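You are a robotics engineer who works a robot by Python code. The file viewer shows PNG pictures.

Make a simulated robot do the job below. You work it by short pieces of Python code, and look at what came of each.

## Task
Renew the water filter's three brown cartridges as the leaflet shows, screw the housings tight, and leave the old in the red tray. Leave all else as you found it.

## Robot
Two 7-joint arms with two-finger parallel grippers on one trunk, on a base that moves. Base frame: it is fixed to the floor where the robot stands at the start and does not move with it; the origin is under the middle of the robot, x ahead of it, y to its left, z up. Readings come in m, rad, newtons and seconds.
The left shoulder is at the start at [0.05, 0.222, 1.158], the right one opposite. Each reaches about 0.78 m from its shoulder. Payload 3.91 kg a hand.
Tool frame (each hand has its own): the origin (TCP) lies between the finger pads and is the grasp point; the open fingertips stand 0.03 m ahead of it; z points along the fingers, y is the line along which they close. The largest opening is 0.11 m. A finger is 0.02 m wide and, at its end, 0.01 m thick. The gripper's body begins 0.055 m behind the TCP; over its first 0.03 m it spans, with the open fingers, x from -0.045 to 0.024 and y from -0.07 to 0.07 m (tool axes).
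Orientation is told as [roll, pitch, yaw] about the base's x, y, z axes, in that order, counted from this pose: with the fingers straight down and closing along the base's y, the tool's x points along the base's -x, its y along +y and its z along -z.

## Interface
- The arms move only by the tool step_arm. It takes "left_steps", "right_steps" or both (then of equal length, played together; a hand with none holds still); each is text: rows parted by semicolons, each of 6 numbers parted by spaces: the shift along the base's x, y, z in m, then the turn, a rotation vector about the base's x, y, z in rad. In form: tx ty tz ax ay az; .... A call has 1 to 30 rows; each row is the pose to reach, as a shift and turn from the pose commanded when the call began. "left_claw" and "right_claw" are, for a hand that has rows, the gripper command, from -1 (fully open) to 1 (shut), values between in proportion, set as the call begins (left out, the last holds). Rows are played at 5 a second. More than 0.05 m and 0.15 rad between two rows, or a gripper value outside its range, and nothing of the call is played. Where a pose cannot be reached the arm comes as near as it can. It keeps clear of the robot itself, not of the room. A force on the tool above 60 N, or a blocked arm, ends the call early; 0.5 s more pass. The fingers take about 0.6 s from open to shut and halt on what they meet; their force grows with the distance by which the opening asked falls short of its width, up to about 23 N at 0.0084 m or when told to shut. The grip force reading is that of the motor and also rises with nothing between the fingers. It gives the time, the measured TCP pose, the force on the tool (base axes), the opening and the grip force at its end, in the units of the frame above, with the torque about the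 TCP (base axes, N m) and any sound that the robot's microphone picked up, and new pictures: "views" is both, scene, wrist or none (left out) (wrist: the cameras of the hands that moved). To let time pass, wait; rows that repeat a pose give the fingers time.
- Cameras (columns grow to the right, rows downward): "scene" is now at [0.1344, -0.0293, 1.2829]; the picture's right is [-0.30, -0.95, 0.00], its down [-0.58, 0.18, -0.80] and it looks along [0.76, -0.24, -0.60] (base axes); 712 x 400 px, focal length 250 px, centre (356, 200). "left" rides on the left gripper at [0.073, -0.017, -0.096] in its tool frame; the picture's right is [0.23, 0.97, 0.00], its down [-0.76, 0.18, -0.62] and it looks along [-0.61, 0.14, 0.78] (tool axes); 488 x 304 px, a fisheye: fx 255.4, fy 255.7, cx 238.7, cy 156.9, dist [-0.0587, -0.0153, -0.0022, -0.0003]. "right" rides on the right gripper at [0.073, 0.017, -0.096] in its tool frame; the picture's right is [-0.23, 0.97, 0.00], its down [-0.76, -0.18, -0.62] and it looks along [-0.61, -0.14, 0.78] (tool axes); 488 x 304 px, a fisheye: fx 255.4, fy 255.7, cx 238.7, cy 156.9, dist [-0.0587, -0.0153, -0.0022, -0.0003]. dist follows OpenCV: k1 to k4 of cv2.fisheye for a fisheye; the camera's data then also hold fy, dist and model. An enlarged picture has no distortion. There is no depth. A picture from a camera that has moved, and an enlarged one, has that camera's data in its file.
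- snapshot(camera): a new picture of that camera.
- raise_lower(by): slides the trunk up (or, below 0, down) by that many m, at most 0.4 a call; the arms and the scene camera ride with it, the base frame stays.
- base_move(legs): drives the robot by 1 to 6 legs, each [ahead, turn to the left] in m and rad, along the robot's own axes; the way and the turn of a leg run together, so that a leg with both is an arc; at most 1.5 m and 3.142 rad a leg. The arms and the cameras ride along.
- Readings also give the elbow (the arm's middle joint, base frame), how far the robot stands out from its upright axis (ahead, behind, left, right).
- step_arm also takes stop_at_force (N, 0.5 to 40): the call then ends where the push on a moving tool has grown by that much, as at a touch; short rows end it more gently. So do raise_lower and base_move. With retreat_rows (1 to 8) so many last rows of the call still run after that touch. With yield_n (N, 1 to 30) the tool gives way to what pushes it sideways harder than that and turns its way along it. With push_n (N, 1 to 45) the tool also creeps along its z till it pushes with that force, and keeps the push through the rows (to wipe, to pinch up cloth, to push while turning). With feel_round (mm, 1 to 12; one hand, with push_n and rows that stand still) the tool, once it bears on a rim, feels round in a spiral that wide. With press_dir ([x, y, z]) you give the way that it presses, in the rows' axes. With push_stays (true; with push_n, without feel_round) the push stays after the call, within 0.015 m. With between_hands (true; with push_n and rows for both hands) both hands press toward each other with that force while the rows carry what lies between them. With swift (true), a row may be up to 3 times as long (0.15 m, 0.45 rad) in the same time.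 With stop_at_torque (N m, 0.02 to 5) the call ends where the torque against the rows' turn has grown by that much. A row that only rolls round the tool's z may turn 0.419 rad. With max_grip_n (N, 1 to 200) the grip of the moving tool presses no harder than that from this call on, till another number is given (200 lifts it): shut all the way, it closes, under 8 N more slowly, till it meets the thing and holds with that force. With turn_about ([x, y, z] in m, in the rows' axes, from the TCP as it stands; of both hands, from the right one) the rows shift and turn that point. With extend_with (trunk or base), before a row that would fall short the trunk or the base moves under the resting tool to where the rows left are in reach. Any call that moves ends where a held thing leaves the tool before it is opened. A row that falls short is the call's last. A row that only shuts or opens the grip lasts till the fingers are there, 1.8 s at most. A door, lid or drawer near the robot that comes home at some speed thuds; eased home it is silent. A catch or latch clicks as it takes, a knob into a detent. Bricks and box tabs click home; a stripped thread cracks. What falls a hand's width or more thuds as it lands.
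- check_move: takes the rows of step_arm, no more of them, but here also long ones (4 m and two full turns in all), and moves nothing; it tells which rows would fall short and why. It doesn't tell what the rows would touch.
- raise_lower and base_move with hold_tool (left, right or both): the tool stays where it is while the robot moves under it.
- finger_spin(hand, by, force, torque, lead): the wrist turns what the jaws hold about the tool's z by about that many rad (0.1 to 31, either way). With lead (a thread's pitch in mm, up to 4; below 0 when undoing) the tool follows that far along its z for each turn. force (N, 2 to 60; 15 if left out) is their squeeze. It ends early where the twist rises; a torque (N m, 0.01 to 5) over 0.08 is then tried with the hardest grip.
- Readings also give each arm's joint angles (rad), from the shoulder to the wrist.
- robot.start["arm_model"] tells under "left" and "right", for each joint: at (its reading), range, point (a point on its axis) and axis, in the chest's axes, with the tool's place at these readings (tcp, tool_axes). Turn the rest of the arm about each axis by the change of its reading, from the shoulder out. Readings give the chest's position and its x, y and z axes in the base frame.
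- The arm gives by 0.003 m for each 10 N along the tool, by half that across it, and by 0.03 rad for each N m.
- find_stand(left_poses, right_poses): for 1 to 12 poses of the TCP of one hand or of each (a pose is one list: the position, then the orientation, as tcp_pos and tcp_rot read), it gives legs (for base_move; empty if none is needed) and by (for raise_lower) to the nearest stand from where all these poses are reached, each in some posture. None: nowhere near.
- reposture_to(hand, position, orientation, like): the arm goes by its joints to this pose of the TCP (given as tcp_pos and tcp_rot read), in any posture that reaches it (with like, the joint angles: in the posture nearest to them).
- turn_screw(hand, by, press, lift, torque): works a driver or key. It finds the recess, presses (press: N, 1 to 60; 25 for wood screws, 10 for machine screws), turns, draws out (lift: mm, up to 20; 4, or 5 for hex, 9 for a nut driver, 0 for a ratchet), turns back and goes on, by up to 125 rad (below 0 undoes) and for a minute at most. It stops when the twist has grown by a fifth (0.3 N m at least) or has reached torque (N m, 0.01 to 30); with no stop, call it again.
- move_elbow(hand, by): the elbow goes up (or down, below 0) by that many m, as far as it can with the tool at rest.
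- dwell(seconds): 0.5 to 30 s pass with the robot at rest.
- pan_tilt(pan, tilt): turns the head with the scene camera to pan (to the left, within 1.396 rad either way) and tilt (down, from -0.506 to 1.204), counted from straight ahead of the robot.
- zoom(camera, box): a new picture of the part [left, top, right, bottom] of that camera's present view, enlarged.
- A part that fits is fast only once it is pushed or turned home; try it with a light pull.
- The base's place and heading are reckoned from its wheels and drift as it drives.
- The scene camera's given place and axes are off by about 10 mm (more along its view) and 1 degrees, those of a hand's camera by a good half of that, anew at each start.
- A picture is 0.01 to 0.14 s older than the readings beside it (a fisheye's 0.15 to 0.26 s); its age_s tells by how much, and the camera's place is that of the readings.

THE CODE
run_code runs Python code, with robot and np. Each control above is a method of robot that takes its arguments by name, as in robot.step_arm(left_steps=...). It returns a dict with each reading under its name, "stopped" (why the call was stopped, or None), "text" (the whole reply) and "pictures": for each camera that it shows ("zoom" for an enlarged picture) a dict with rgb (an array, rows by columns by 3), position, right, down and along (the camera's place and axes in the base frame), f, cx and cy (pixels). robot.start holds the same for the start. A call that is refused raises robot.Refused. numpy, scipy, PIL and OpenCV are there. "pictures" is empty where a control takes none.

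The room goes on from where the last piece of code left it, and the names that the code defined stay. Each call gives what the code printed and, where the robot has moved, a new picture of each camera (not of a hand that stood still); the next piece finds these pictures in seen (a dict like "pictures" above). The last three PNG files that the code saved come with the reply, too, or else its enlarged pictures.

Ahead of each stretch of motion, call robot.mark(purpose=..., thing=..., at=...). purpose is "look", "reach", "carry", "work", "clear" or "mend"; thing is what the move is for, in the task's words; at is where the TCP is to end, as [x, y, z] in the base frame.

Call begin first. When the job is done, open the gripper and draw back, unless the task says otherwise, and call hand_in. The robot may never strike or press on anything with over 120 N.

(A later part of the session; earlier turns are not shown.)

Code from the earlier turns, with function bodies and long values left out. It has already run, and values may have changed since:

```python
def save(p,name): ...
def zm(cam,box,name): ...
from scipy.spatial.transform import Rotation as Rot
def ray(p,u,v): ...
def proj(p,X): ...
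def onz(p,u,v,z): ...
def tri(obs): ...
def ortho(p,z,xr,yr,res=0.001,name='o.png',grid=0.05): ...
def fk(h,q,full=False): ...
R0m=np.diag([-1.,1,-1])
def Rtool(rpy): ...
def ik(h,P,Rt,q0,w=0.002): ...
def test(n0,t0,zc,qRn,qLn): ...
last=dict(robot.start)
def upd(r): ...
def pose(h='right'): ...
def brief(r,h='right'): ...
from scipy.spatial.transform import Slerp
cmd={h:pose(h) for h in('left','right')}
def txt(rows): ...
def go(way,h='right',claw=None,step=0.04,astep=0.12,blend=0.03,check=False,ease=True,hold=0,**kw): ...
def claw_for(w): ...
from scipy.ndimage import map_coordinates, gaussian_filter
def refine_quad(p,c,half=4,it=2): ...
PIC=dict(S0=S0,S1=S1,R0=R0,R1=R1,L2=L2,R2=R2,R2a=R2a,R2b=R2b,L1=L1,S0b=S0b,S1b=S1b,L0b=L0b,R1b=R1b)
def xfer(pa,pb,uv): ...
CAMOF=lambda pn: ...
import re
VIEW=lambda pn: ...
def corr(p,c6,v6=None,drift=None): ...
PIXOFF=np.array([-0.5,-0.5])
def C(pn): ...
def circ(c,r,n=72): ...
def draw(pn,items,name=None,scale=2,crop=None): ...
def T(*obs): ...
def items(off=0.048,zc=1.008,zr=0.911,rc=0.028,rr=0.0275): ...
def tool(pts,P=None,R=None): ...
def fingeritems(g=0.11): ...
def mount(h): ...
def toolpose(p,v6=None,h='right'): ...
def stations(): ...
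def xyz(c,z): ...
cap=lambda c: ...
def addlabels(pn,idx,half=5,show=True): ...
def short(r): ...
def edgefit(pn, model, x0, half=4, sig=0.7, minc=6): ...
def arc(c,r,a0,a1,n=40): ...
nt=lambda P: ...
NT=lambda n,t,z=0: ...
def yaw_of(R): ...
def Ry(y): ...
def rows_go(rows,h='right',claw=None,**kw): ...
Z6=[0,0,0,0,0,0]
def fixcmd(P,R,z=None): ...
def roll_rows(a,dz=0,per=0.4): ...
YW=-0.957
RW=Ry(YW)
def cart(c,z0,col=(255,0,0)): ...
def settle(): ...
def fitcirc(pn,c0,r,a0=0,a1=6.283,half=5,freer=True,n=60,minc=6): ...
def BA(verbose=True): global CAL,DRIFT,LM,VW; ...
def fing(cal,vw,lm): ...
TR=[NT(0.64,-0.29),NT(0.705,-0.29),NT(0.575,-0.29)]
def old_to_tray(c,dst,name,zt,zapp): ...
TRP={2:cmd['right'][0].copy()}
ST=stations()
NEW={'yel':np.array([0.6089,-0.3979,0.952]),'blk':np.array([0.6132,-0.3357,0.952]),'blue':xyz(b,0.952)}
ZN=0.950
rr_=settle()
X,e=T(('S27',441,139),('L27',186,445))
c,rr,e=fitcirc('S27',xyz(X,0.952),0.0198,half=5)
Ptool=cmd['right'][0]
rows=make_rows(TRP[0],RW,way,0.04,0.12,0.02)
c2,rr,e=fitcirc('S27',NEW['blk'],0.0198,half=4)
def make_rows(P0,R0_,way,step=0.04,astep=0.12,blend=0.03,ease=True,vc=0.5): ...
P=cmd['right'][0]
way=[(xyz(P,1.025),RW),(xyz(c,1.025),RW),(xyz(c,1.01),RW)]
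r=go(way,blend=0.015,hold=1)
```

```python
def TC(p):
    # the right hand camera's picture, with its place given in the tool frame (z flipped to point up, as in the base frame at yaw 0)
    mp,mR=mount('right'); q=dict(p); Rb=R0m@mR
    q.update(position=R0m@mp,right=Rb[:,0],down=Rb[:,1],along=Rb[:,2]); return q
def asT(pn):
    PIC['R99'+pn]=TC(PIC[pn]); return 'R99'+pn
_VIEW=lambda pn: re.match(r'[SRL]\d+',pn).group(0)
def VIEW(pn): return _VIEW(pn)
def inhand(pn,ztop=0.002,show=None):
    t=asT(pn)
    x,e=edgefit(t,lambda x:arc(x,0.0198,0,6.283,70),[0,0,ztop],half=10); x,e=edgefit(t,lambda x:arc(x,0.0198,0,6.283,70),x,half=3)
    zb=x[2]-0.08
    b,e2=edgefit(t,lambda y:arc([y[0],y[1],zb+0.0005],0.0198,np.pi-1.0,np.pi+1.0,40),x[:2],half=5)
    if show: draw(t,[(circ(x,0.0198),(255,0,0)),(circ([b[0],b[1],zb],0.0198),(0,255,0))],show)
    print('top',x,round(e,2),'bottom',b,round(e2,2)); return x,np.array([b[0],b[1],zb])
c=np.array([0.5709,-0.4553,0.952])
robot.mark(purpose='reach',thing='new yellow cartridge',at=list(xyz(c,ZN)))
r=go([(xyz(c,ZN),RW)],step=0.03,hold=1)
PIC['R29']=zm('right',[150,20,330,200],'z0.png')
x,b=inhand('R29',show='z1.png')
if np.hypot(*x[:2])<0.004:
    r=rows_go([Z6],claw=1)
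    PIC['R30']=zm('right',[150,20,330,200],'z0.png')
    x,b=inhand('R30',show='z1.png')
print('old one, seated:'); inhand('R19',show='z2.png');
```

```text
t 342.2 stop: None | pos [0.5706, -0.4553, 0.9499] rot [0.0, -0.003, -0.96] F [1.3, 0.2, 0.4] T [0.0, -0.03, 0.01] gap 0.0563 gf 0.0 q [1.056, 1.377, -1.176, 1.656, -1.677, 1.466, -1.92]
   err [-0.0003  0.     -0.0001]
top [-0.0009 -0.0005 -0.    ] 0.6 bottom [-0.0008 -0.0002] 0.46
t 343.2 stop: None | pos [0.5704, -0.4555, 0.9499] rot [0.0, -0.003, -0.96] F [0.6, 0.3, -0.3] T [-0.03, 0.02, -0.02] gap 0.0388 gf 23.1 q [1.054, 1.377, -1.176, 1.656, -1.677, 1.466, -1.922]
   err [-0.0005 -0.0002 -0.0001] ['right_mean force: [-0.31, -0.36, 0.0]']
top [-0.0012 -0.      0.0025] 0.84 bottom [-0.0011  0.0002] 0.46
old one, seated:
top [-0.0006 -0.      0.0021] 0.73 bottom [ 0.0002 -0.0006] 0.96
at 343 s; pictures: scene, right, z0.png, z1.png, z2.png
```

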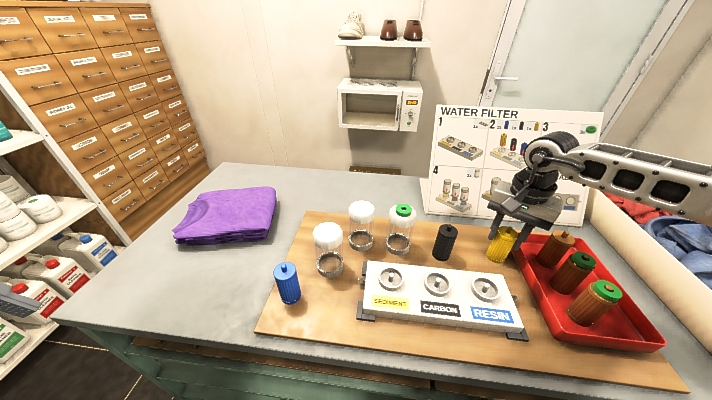

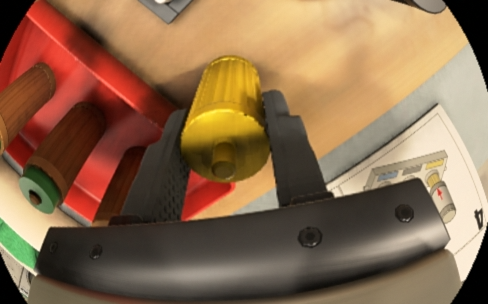

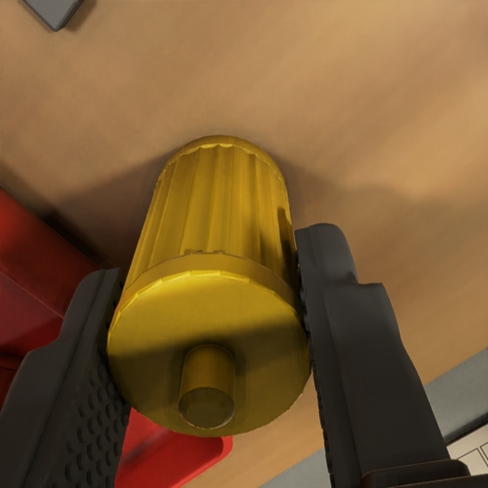

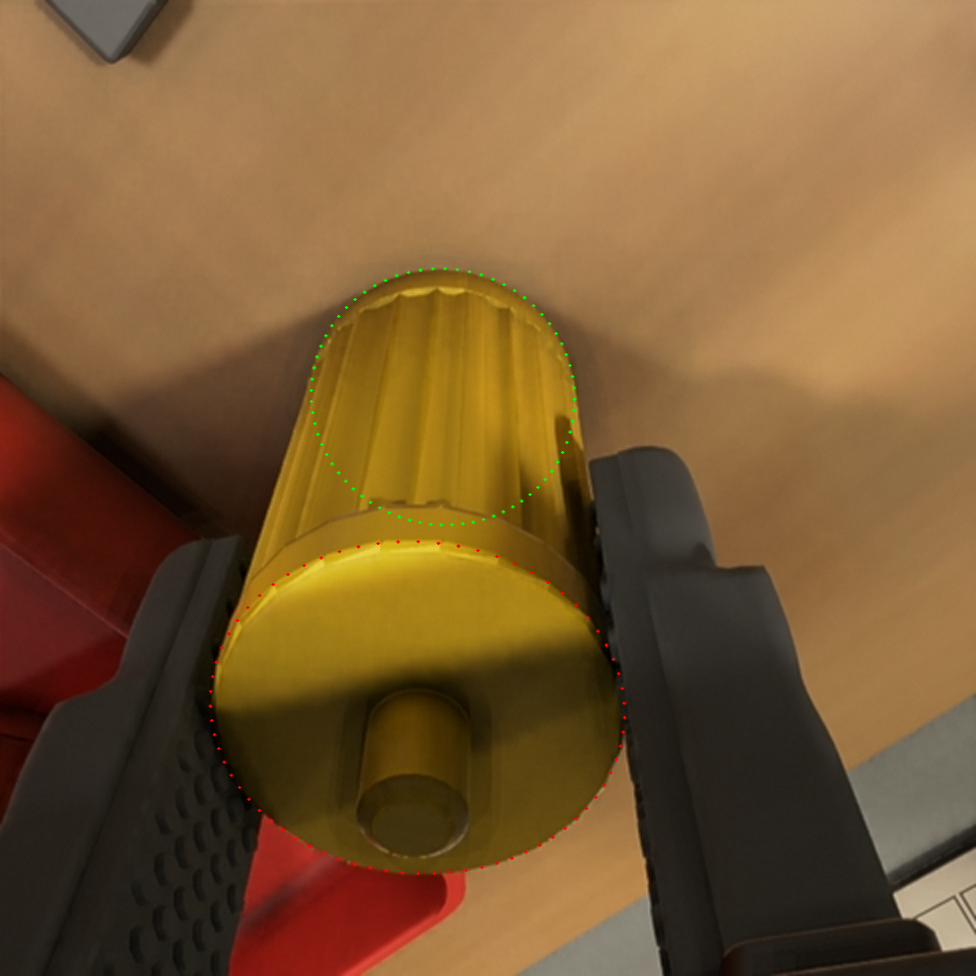

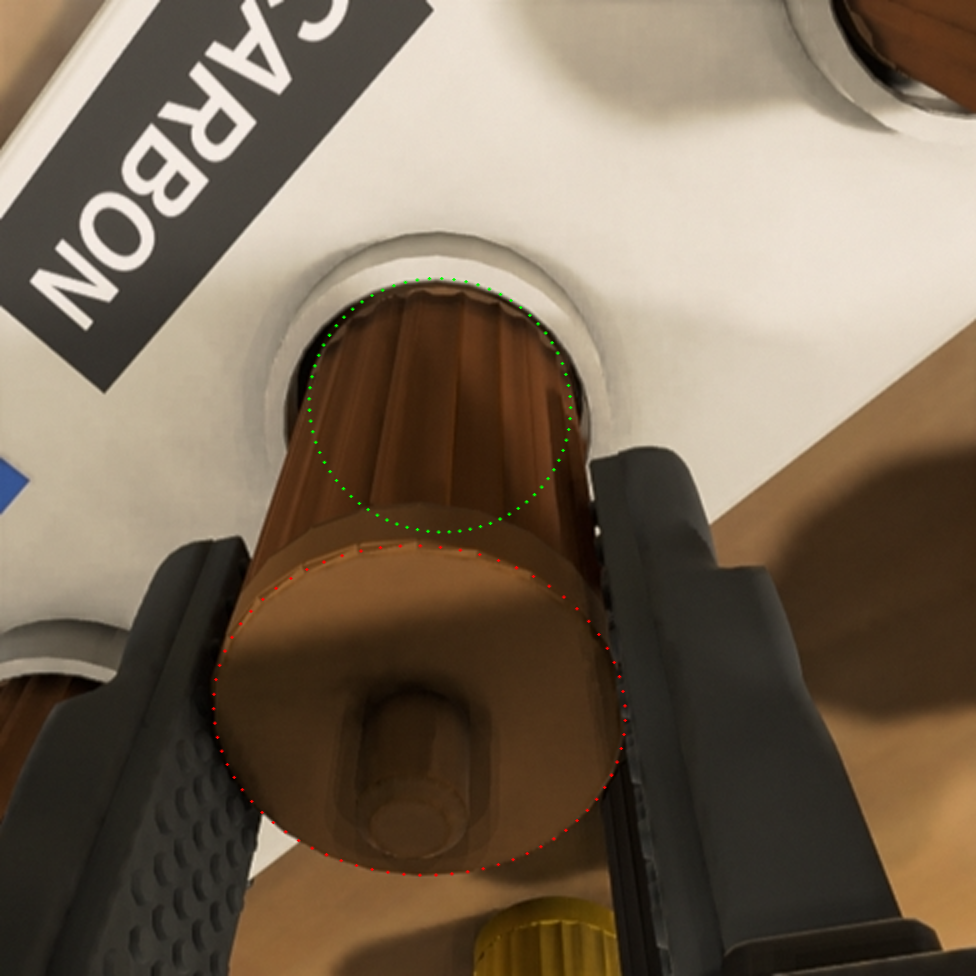

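```python
Rz=lambda a: Rot.from_rotvec([0,0,a]).as_matrix()
def collar_off(pn,b,i,show=None,r_out=0.0243):
    # collar centre in the (z up) tool frame, from its inner top edge; returns the base-frame shift that brings b over it
    t=asT(pn); P=toolpose(PIC[pn])[0]; zt=0.5*(P[2]+last['right_tcp_pos'][2]); zc=0.9103-zt
    x,e=edgefit(t,lambda y:arc([y[0],y[1],zc],0.0214,np.pi-1.35,np.pi+1.35,50),b[:2],half=5)
    x,e=edgefit(t,lambda y:arc([y[0],y[1],zc],0.0214,np.pi-1.35,np.pi+1.35,50),x,half=3)
    if show: draw(t,[(circ([x[0],x[1],zc],0.0214),(255,0,0)),(circ(b,0.0198),(0,255,0))],show)
    d=Rz(yaw_of(cmd['right'][1]))@np.r_[x-b[:2],0]
    print('collar',x,round(e,2),'shift',d,'| by readings',xyz(ST[i],0)-xyz(0.5*(P+pose()[0]),0)-Rz(yaw_of(cmd['right'][1]))@xyz(b,0)); return d
def carry_new(i,name,seat,b,zt=1.065):
    P=cmd['right'][0]; tg=xyz(ST[i],0)-Rz(YW)@xyz(b,0); zh=0.9235-b[2]
    robot.mark(purpose='carry',thing='new %s cartridge (onto the %s seat)'%(name,seat),at=list(xyz(tg,0.898-b[2])))
    way=[(xyz(P,zt),RW),(xyz(tg,zt),RW),(xyz(tg,zh),RW)]
    assert 'every row' in go(way,check=True,blend=0.025)
    r=go(way,blend=0.025,hold=1); assert not r['stopped']
BY=b.copy()
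carry_new(0,'yellow','SEDIMENT',BY)
PIC['R31']=zm('right',[175,20,295,140],'z0.png')
PIC['L31']=zm('left',[238,145,290,205],'z2.png')
PIC['R31w']=zm('right',[150,20,330,200],'z0.png')
x,b=inhand('R31w')
d=collar_off('R31',b,0,'z1.png')
```

```text
15 every row is in reach
t 346.6 stop: None | pos [0.568, -0.1871, 1.0006] rot [0.0, -0.003, -0.96] F [0.9, 0.2, -0.5] T [0.02, 0.01, -0.01] gap 0.0388 gf 23.2 q [1.386, 0.866, -1.375, 2.007, -1.658, 1.67, -1.061]
   err [ 0.0008 -0.0004 -0.0004]
top [-0.0008  0.      0.0022] 0.85 bottom [-0.0011  0.    ] 0.27
collar [-0.0029  0.0002] 0.53 shift [-0.0009  0.0016  0.    ] | by readings [-0.0008  0.0014  0.    ]
at 347 s; pictures: scene, right, z2.png, z0.png, z1.png
```

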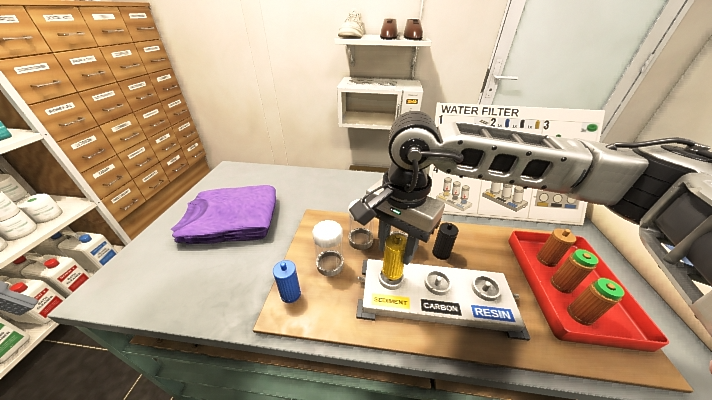

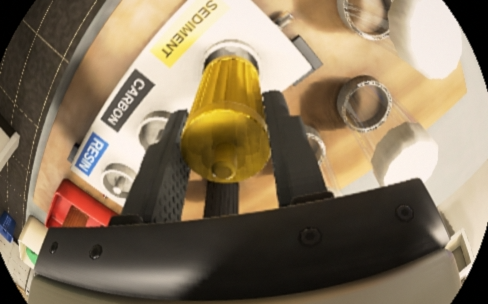

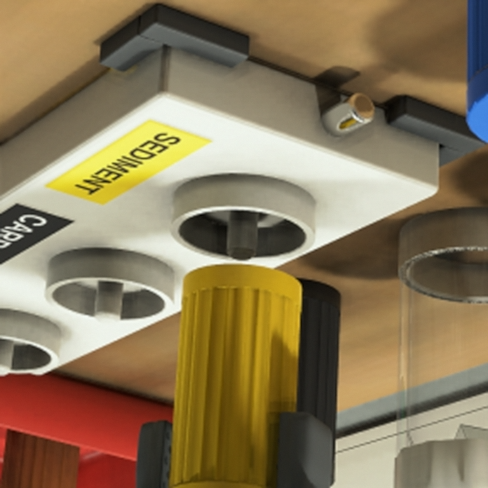

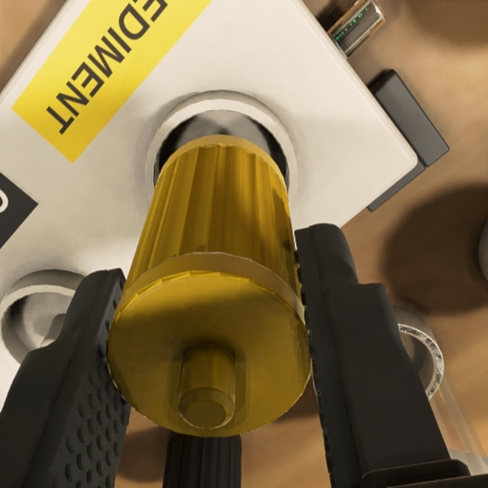

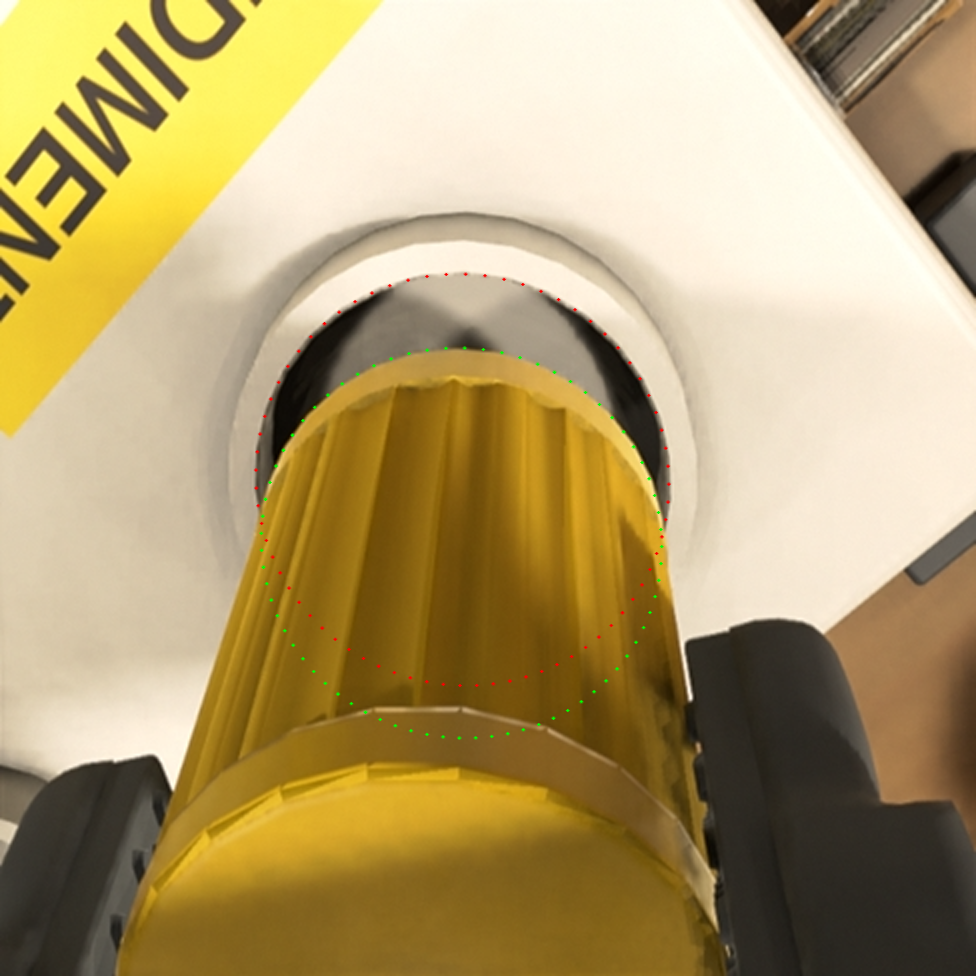

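```python
def insert(d,depth,force=6,n=7,first=0.003):
    P,R=cmd['right']
    rows=[[d[0],d[1],-z,0,0,0] for z in np.linspace(first,depth,n)]
    r=rows_go(rows,stop_at_force=force)
    if r['stopped']: fixcmd(P+d,R)
    return r
robot.mark(purpose='work',thing='new yellow cartridge (press onto the SEDIMENT peg)',at=list(xyz(cmd['right'][0]+d,0.976)))
r=insert(d,0.030,force=8)
print('bottom z',last['right_tcp_pos'][2]+b[2])
PIC['L32']=zm('left',[238,145,290,215],'z2.png')
PIC['R32']=zm('right',[150,20,330,200],'z1.png')
```

```text
time: 348.7
right_tcp_pos: [0.5659, -0.1849, 0.9758]
right_tcp_rot: [0.0, -0.001, -0.958]
right_force: [0.2, -0.7, 1.1]
right_wrist_torque: [-0.03, -0.01, 0.03]
right_finger_gap: 0.0388
right_finger_force: 22.8
right_joint angles: [1.339, 0.862, -1.401, 2.005, -1.712, 1.627, -1.061]
right joints allow a turn about the tool's z of: [4.014, -1.92]
stopped in row 7 (right hand): the force on the tool changed by as much as was asked; the commanded pose now lies on the row's line, as far along as the tool got
bottom z 0.8979651365624477
at 349 s; pictures: scene, right, z2.png, z1.png
```

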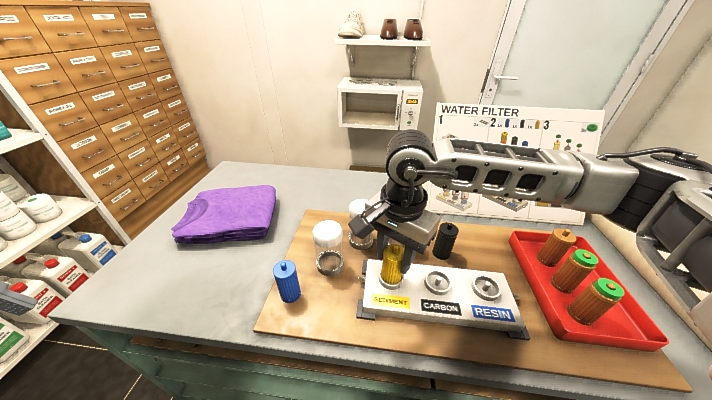

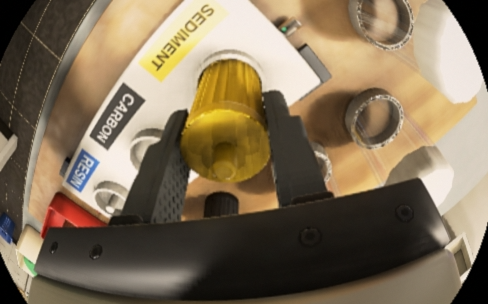

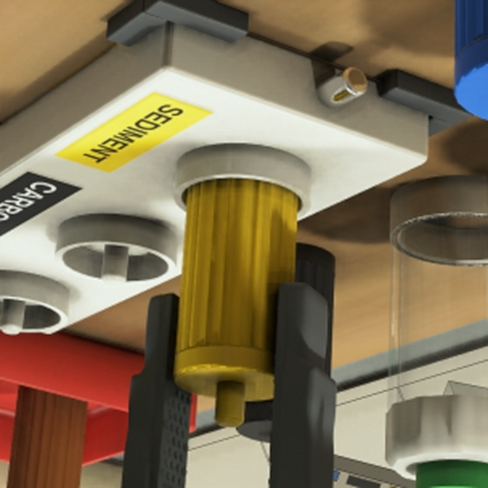

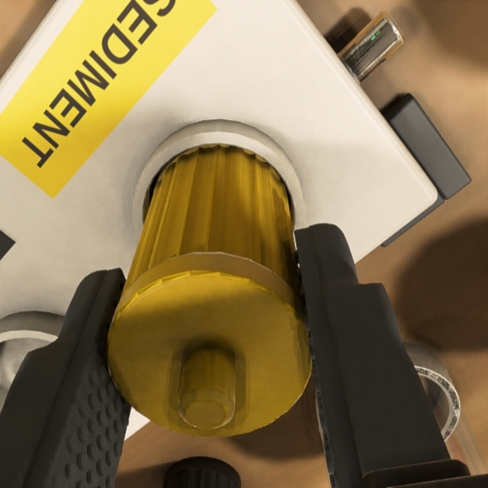

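```python
k_=[100]
def pic(cam,box,name='z0.png'):
    k_[0]+=1; pn={'right':'R','left':'L','scene':'S'}[cam]+str(k_[0]); PIC[pn]=zm(cam,box,name); return pn
def fetch_new(key,name,prev,zapp=1.045):
    P=cmd['right'][0]; c=NEW[key]
    robot.mark(purpose='clear',thing=prev,at=list(xyz(P,zapp)))
    rows_go([Z6],claw=claw_for(0.06))
    robot.mark(purpose='reach',thing='new %s cartridge'%name,at=list(xyz(c,ZN)))
    way=[(xyz(P,zapp),RW),(xyz(c,zapp),RW),(xyz(c,1.005),RW)]
    assert 'every row' in go(way,check=True,blend=0.02)
    r=go(way,blend=0.02); assert not r['stopped']
    pn=pic('right',[150,0,330,180])
    c2,rr,e=fitcirc(pn,c,0.0198,half=8); print('seen at',c2-c,rr,e)
    draw(pn,[(circ(c,0.0198),(255,0,0))],'z1.png',scale=1)
    if not(np.linalg.norm(c2-c)<0.004 and abs(rr-0.0198)<0.0012 and e<1.0): print('NOT AS EXPECTED'); return None
    r=go([(xyz(c,ZN),RW)],step=0.03); assert not r['stopped']
    r=rows_go([Z6],claw=1); assert abs(r['right_finger_gap']-0.039)<0.002
    pn=pic('right',[150,20,330,200]); x,b=inhand(pn,show='z2.png'); return b
NEW['blue']=np.array([0.6087,0.010,0.952])
b=fetch_new('blue','blue','new yellow cartridge')
```

```text
t 349.3 stop: None | pos [0.5661, -0.1839, 0.9759] rot [0.0, -0.001, -0.958] F [0.3, -0.1, -0.3] T [0.03, -0.02, -0.01] gap 0.0599 gf 0.1 q [1.339, 0.859, -1.401, 2.004, -1.712, 1.627, -1.059]
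   err [-0.0002  0.0012  0.0001] ['right_mean force: [-0.08, -0.18, 0.24]']
12 every row is in reach
t 352.2 stop: None | pos [0.6063, 0.0105, 1.0057] rot [0.0, -0.001, -0.958] F [0.5, -0.1, 0.7] T [0.0, 0.0, -0.03] gap 0.0599 gf 0.1 q [1.452, 0.195, -1.433, 1.525, -1.695, 1.682, -0.873]
   err [-0.0024  0.0005  0.0007]
seen at [-0.0005 -0.0001  0.    ] 0.019801720147796624 0.6341771307751588
t 353.3 stop: None | pos [0.6073, 0.0121, 0.9486] rot [-0.002, -0.001, -0.958] F [0.0, 1.2, 0.0] T [0.02, 0.01, 0.0] gap 0.0599 gf 0.0 q [1.367, 0.194, -1.499, 1.503, -1.773, 1.59, -0.888]
   err [-0.0014  0.0021 -0.0014]
t 354.3 stop: None | pos [0.6076, 0.0119, 0.9489] rot [-0.002, -0.001, -0.958] F [0.4, -0.6, -0.5] T [-0.03, -0.02, 0.01] gap 0.0392 gf 23.0 q [1.367, 0.194, -1.499, 1.501, -1.772, 1.59, -0.89]
   err [-0.0011  0.0019 -0.0011] ['right_mean force: [-0.1, -0.04, 0.18]']
top [0.0005 0.     0.0023] 0.65 bottom [0.0004 0.0001] 0.19
at 354 s; pictures: scene, right, z1.png, z0.png, z2.png
```

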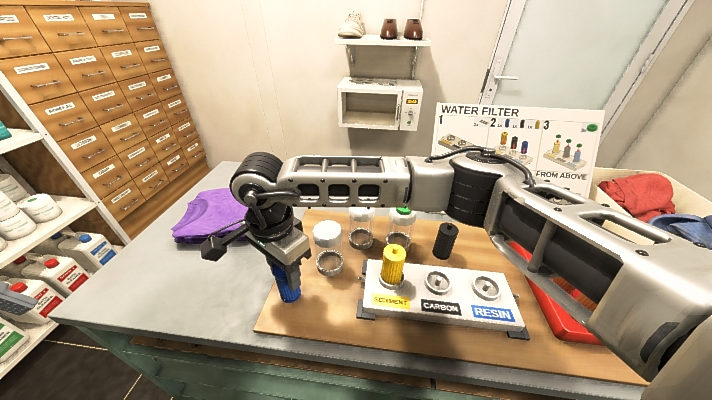

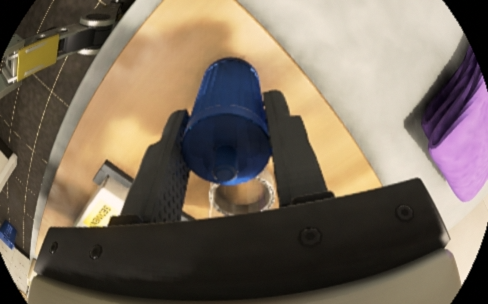

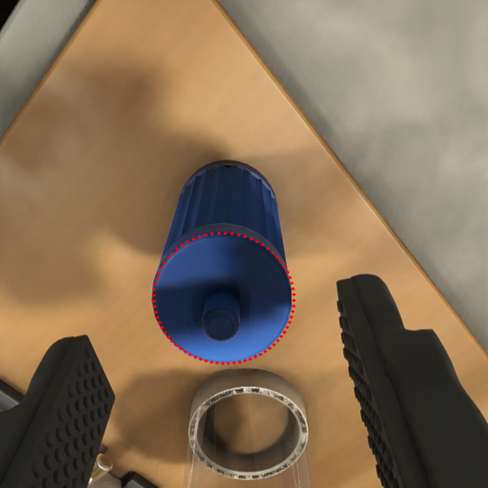

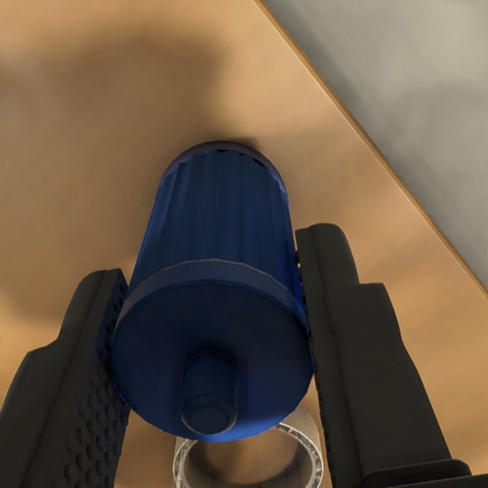

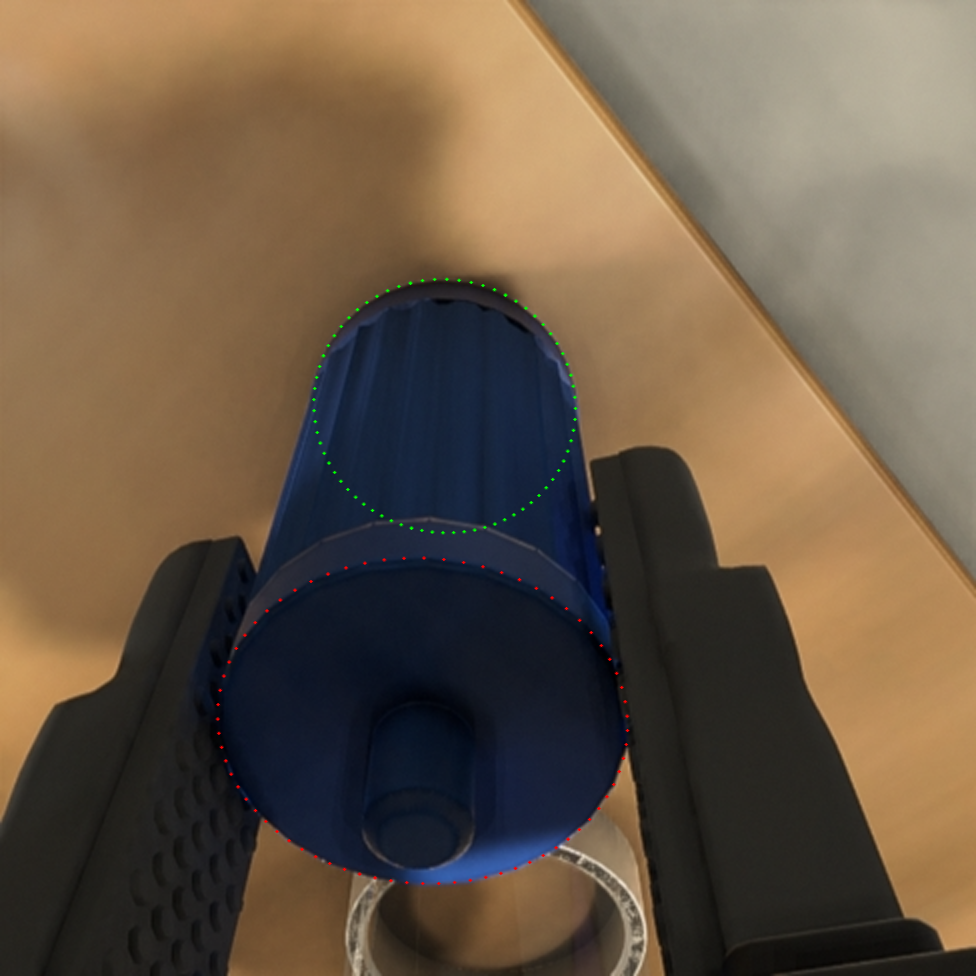

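```python
def hover_measure(i):
    pn=pic('right',[175,20,295,140]); pw=pic('right',[150,20,330,200])
    x,b=inhand(pw); d=collar_off(pn,b,i,'z1.png'); return b,d
carry_new(2,'blue','RESIN',b,zt=1.092)
b,d=hover_measure(2)
```

```text
20 every row is in reach
t 358.7 stop: None | pos [0.4932, -0.35, 1.0015] rot [0.002, 0.0, -0.956] F [-0.5, -0.3, -0.4] T [0.04, 0.01, 0.01] gap 0.0392 gf 23.0 q [1.4, 1.51, -1.415, 2.201, -1.588, 1.564, -1.497]
   err [ 0.0008 -0.0005  0.0003]
top [ 0.0013 -0.0002  0.0015] 0.77 bottom [ 0.0006 -0.0001] 0.39
collar [-0.0001  0.0007] 0.96 shift [0.0003 0.0011 0.    ] | by readings [-0.0009  0.0011  0.    ]
at 359 s; pictures: scene, right, z0.png, z1.png
```

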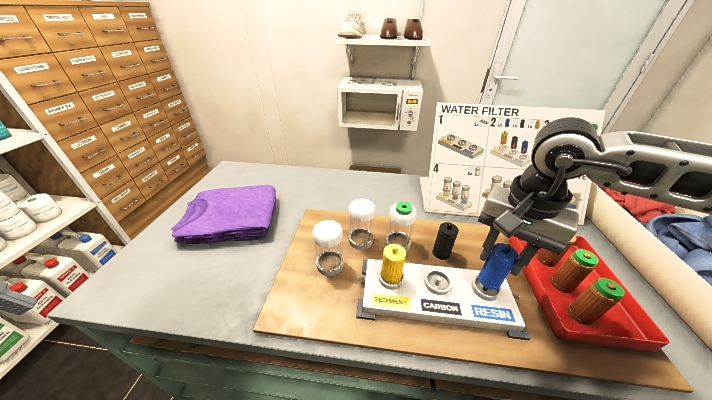

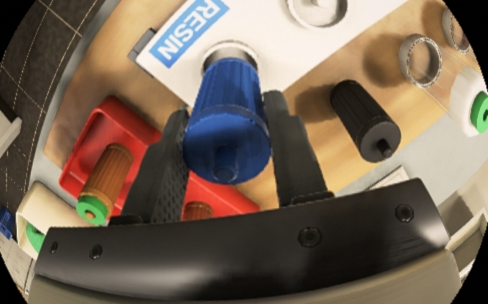

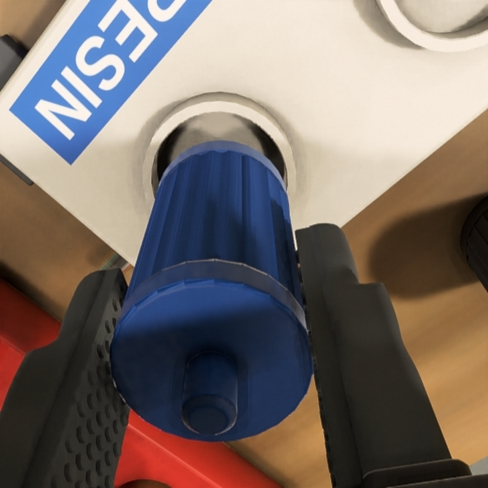

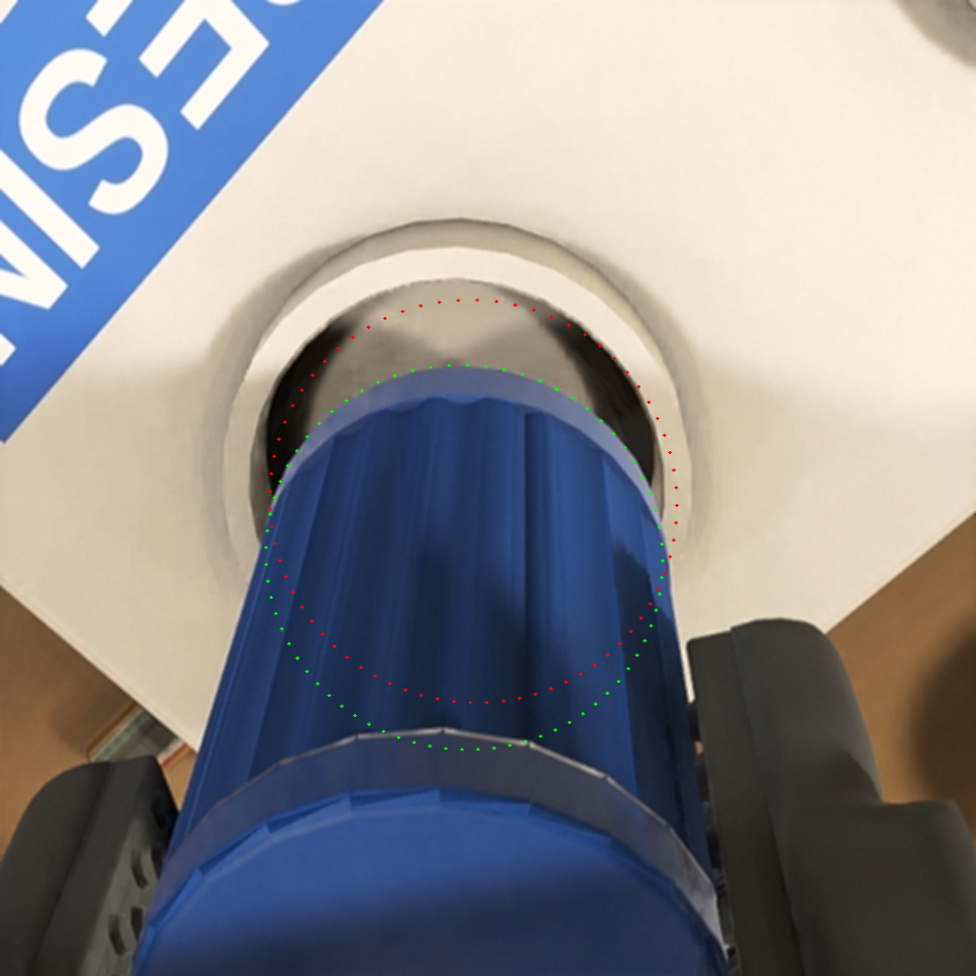

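```python
def gridfit(t,z,r,a0,a1,c0,sign,span=0.005):
    p=C(t); im=gaussian_filter(np.asarray(p['rgb']).astype(float).mean(2),1.0); best=None
    for dx in np.arange(-span,span,0.00025):
        for dy in np.arange(-span,span,0.00025):
            c=[c0[0]+dx,c0[1]+dy,z]; v=[]
            for rr in (r+0.0003,r-0.0003):
                uv=proj(p,arc(c,rr,a0,a1,30)[0])+PIXOFF; v.append(map_coordinates(im,[uv[:,1],uv[:,0]],order=1,mode='nearest'))
            s=np.sum(np.clip(sign*(v[0]-v[1]),-25,25))
            if best is None or s>best[0]: best=(s,c)
    return np.array(best[1][:2])
def collar_off(pn,b,i,show=None):
    t=asT(pn); P=toolpose(PIC[pn])[0]; zt=(P[2]+last['right_tcp_pos'][2]+cmd['right'][0][2])/3; zc=0.9103-zt
    x=gridfit(t,zc,0.0214,np.pi-1.35,np.pi+1.35,b[:2],1)
    x,e=edgefit(t,lambda y:arc([y[0],y[1],zc],0.0214,np.pi-1.35,np.pi+1.35,50),x,half=2.5)
    if show: draw(t,[(circ([x[0],x[1],zc],0.0214),(255,0,0)),(circ(b,0.0198),(0,255,0))],show)
    d=Rz(yaw_of(cmd['right'][1]))@np.r_[x-b[:2],0]
    print('collar',x,round(e,2),'shift',d,'| by readings',xyz(ST[i],0)-xyz(0.5*(P+pose()[0]),0)-Rz(yaw_of(cmd['right'][1]))@xyz(b,0)); return d
settle()
b,d=hover_measure(2)
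```

```text
t 359.2 stop: None | pos [0.4931, -0.35, 1.0019] rot [0.002, 0.0, -0.956] F [-0.3, 0.0, -0.5] T [-0.04, -0.01, -0.01] gap 0.0392 gf 22.4 q [1.401, 1.51, -1.414, 2.201, -1.587, 1.566, -1.497]
   err [ 0.0007 -0.0005  0.0007] meanF [0.19, 0.12, -0.73] chest [0.171, 0.0015, 1.1969]
top [ 0.0013 -0.0002  0.0015] 0.75 bottom [ 0.0006 -0.0001] 0.36
collar [-0.002  -0.0005] 0.69 shift [-0.0018  0.0019  0.    ] | by readings [-0.0008  0.0011  0.    ]
at 359 s; pictures: scene, z0.png, z1.png
```

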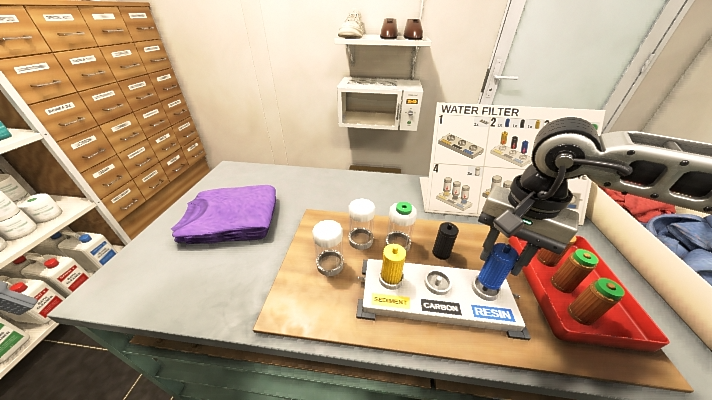

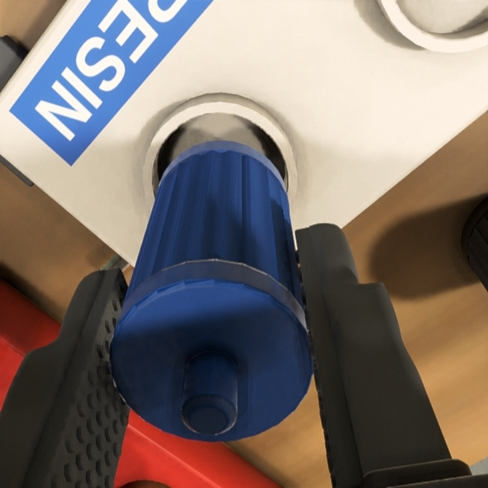

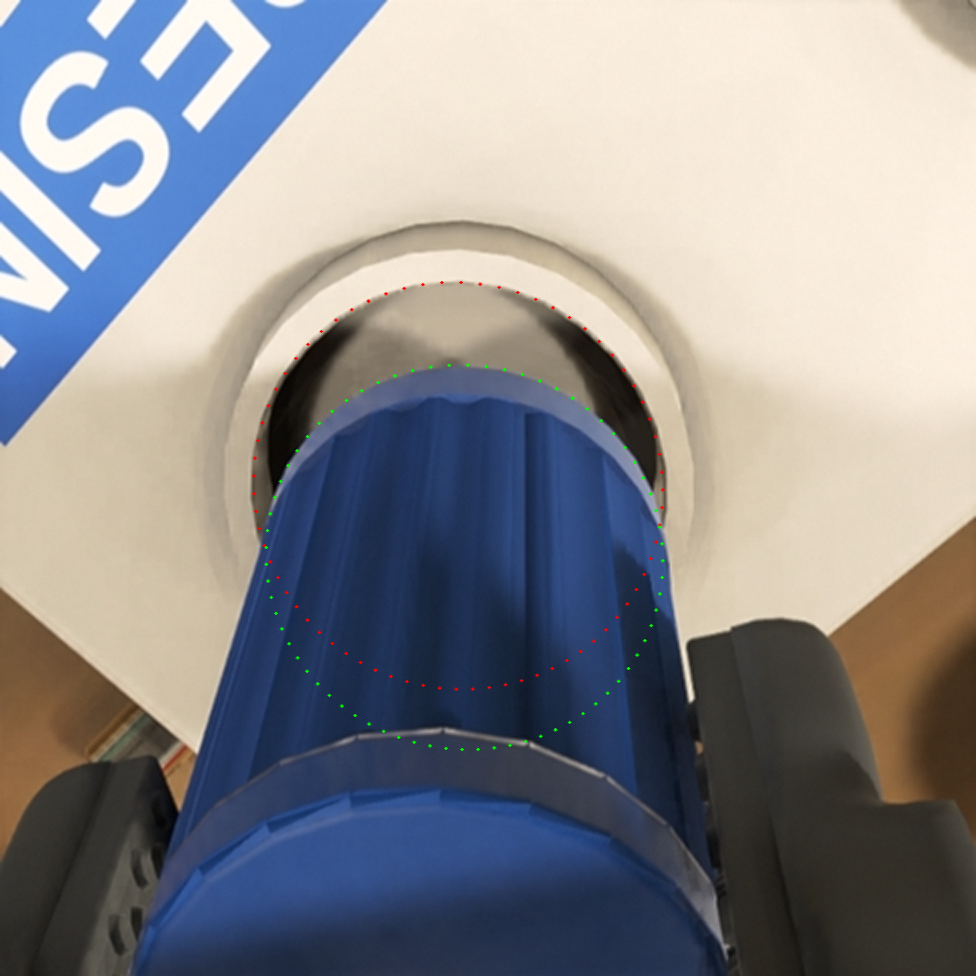

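```python
d=np.array([-0.0015,0.0017,0])
robot.mark(purpose='work',thing='new blue cartridge (press onto the RESIN peg)',at=list(xyz(cmd['right'][0]+d,0.976)))
r=insert(d,0.030,force=8)
print('bottom z',last['right_tcp_pos'][2]-0.0777)
pic('left',[212,135,297,220],'z2.png'); pic('right',[150,20,330,200],'z1.png')
```

```text
time: 361.4
right_tcp_pos: [0.4915, -0.3479, 0.9747]
right_tcp_rot: [0.002, -0.001, -0.956]
right_force: [0.3, -0.5, 0.7]
right_wrist_torque: [-0.03, -0.06, -0.03]
right_finger_gap: 0.0392
right_finger_force: 22.7
right_joint angles: [1.34, 1.508, -1.45, 2.208, -1.649, 1.491, -1.487]
right joints allow a turn about the tool's z of: [4.363, -1.396]
stopped in row 7 (right hand): the force on the tool changed by as much as was asked; the commanded pose now lies on the row's line, as far along as the tool got
bottom z 0.897
at 361 s; pictures: scene, right, z2.png, z1.png
```

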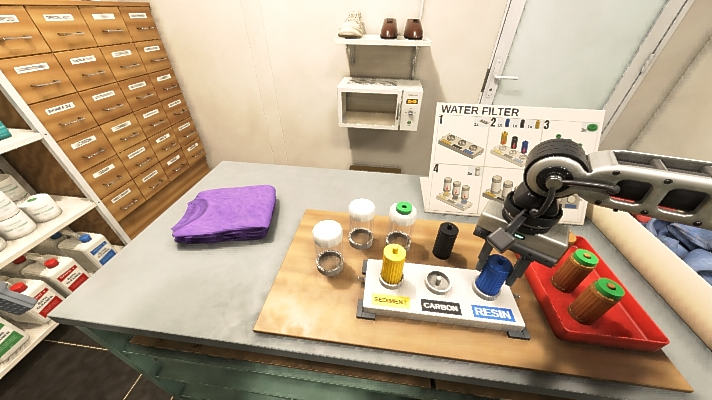

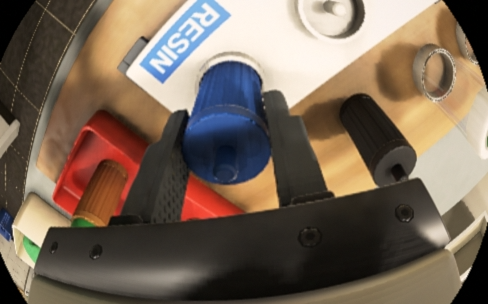

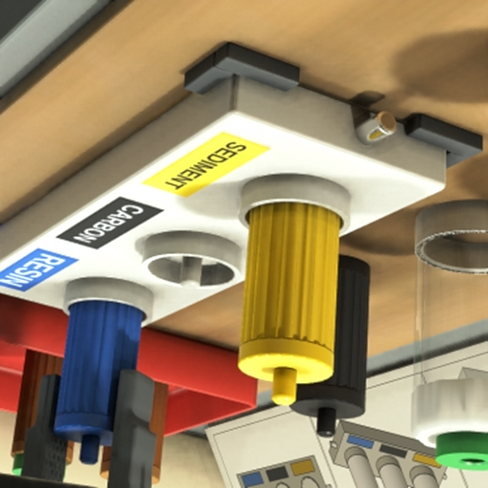

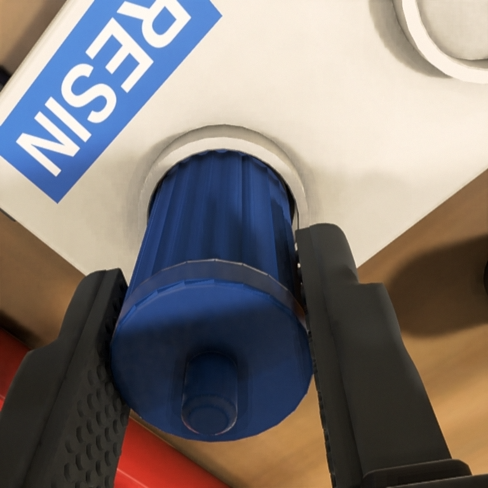

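```python
b=fetch_new('blk','black','new blue cartridge',zapp=1.042)
if b is not None:
    carry_new(1,'black','CARBON',b,zt=1.028)
    b2,d=hover_measure(1)
```

```text
t 361.9 stop: None | pos [0.4913, -0.3479, 0.9746] rot [0.002, -0.001, -0.956] F [-0.5, -0.2, 0.3] T [0.02, -0.03, -0.01] gap 0.0604 gf 0.0 q [1.34, 1.508, -1.45, 2.208, -1.649, 1.489, -1.487]
   err [ 0.0004 -0.0001 -0.0001] ['right_mean force: [0.53, -0.28, -0.1]']
9 every row is in reach
t 364.1 stop: None | pos [0.614, -0.3361, 1.0039] rot [0.002, -0.001, -0.956] F [0.3, 0.5, 0.1] T [-0.01, -0.01, -0.01] gap 0.0604 gf 0.1 q [1.412, 1.126, -1.377, 1.74, -1.632, 1.63, -1.583]
   err [ 0.0008 -0.0004 -0.0011]
seen at [-0.0007  0.0002  0.    ] 0.01957474657768261 0.7899281322998424
t 365.3 stop: None | pos [0.6126, -0.3367, 0.95] rot [0.002, -0.001, -0.956] F [-0.3, 0.0, 0.2] T [-0.03, -0.03, 0.04] gap 0.0604 gf 0.1 q [1.306, 1.119, -1.417, 1.723, -1.698, 1.503, -1.59]
   err [-0.0006 -0.001   0.    ]
t 366.3 stop: None | pos [0.6127, -0.3364, 0.9502] rot [0.002, -0.001, -0.956] F [0.3, -0.2, 0.3] T [-0.01, 0.03, 0.0] gap 0.0393 gf 22.9 q [1.306, 1.119, -1.417, 1.724, -1.698, 1.501, -1.59]
   err [-0.0005 -0.0007  0.0002] ['right_mean force: [0.02, 0.04, 0.08]']
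top [-0.0011  0.      0.0023] 0.62 bottom [-0.001   0.0003] 0.21
9 every row is in reach
t 368.5 stop: None | pos [0.5284, -0.2696, 1.0012] rot [0.0, 0.001, -0.955] F [-0.3, 0.0, -1.2] T [0.02, 0.01, 0.02] gap 0.0393 gf 22.5 q [1.417, 1.197, -1.408, 2.155, -1.606, 1.616, -1.237]
   err [-0.0017 -0.0009 -0.    ]
top [-0.001  -0.      0.0021] 0.61 bottom [-0.001   0.0003] 0.61
collar [-0.0027  0.0014] 0.5 shift [-0.0001  0.002   0.    ] | by readings [0.0014 0.001  0.    ]
at 368 s; pictures: scene, right, z2.png, z0.png, z1.png
```

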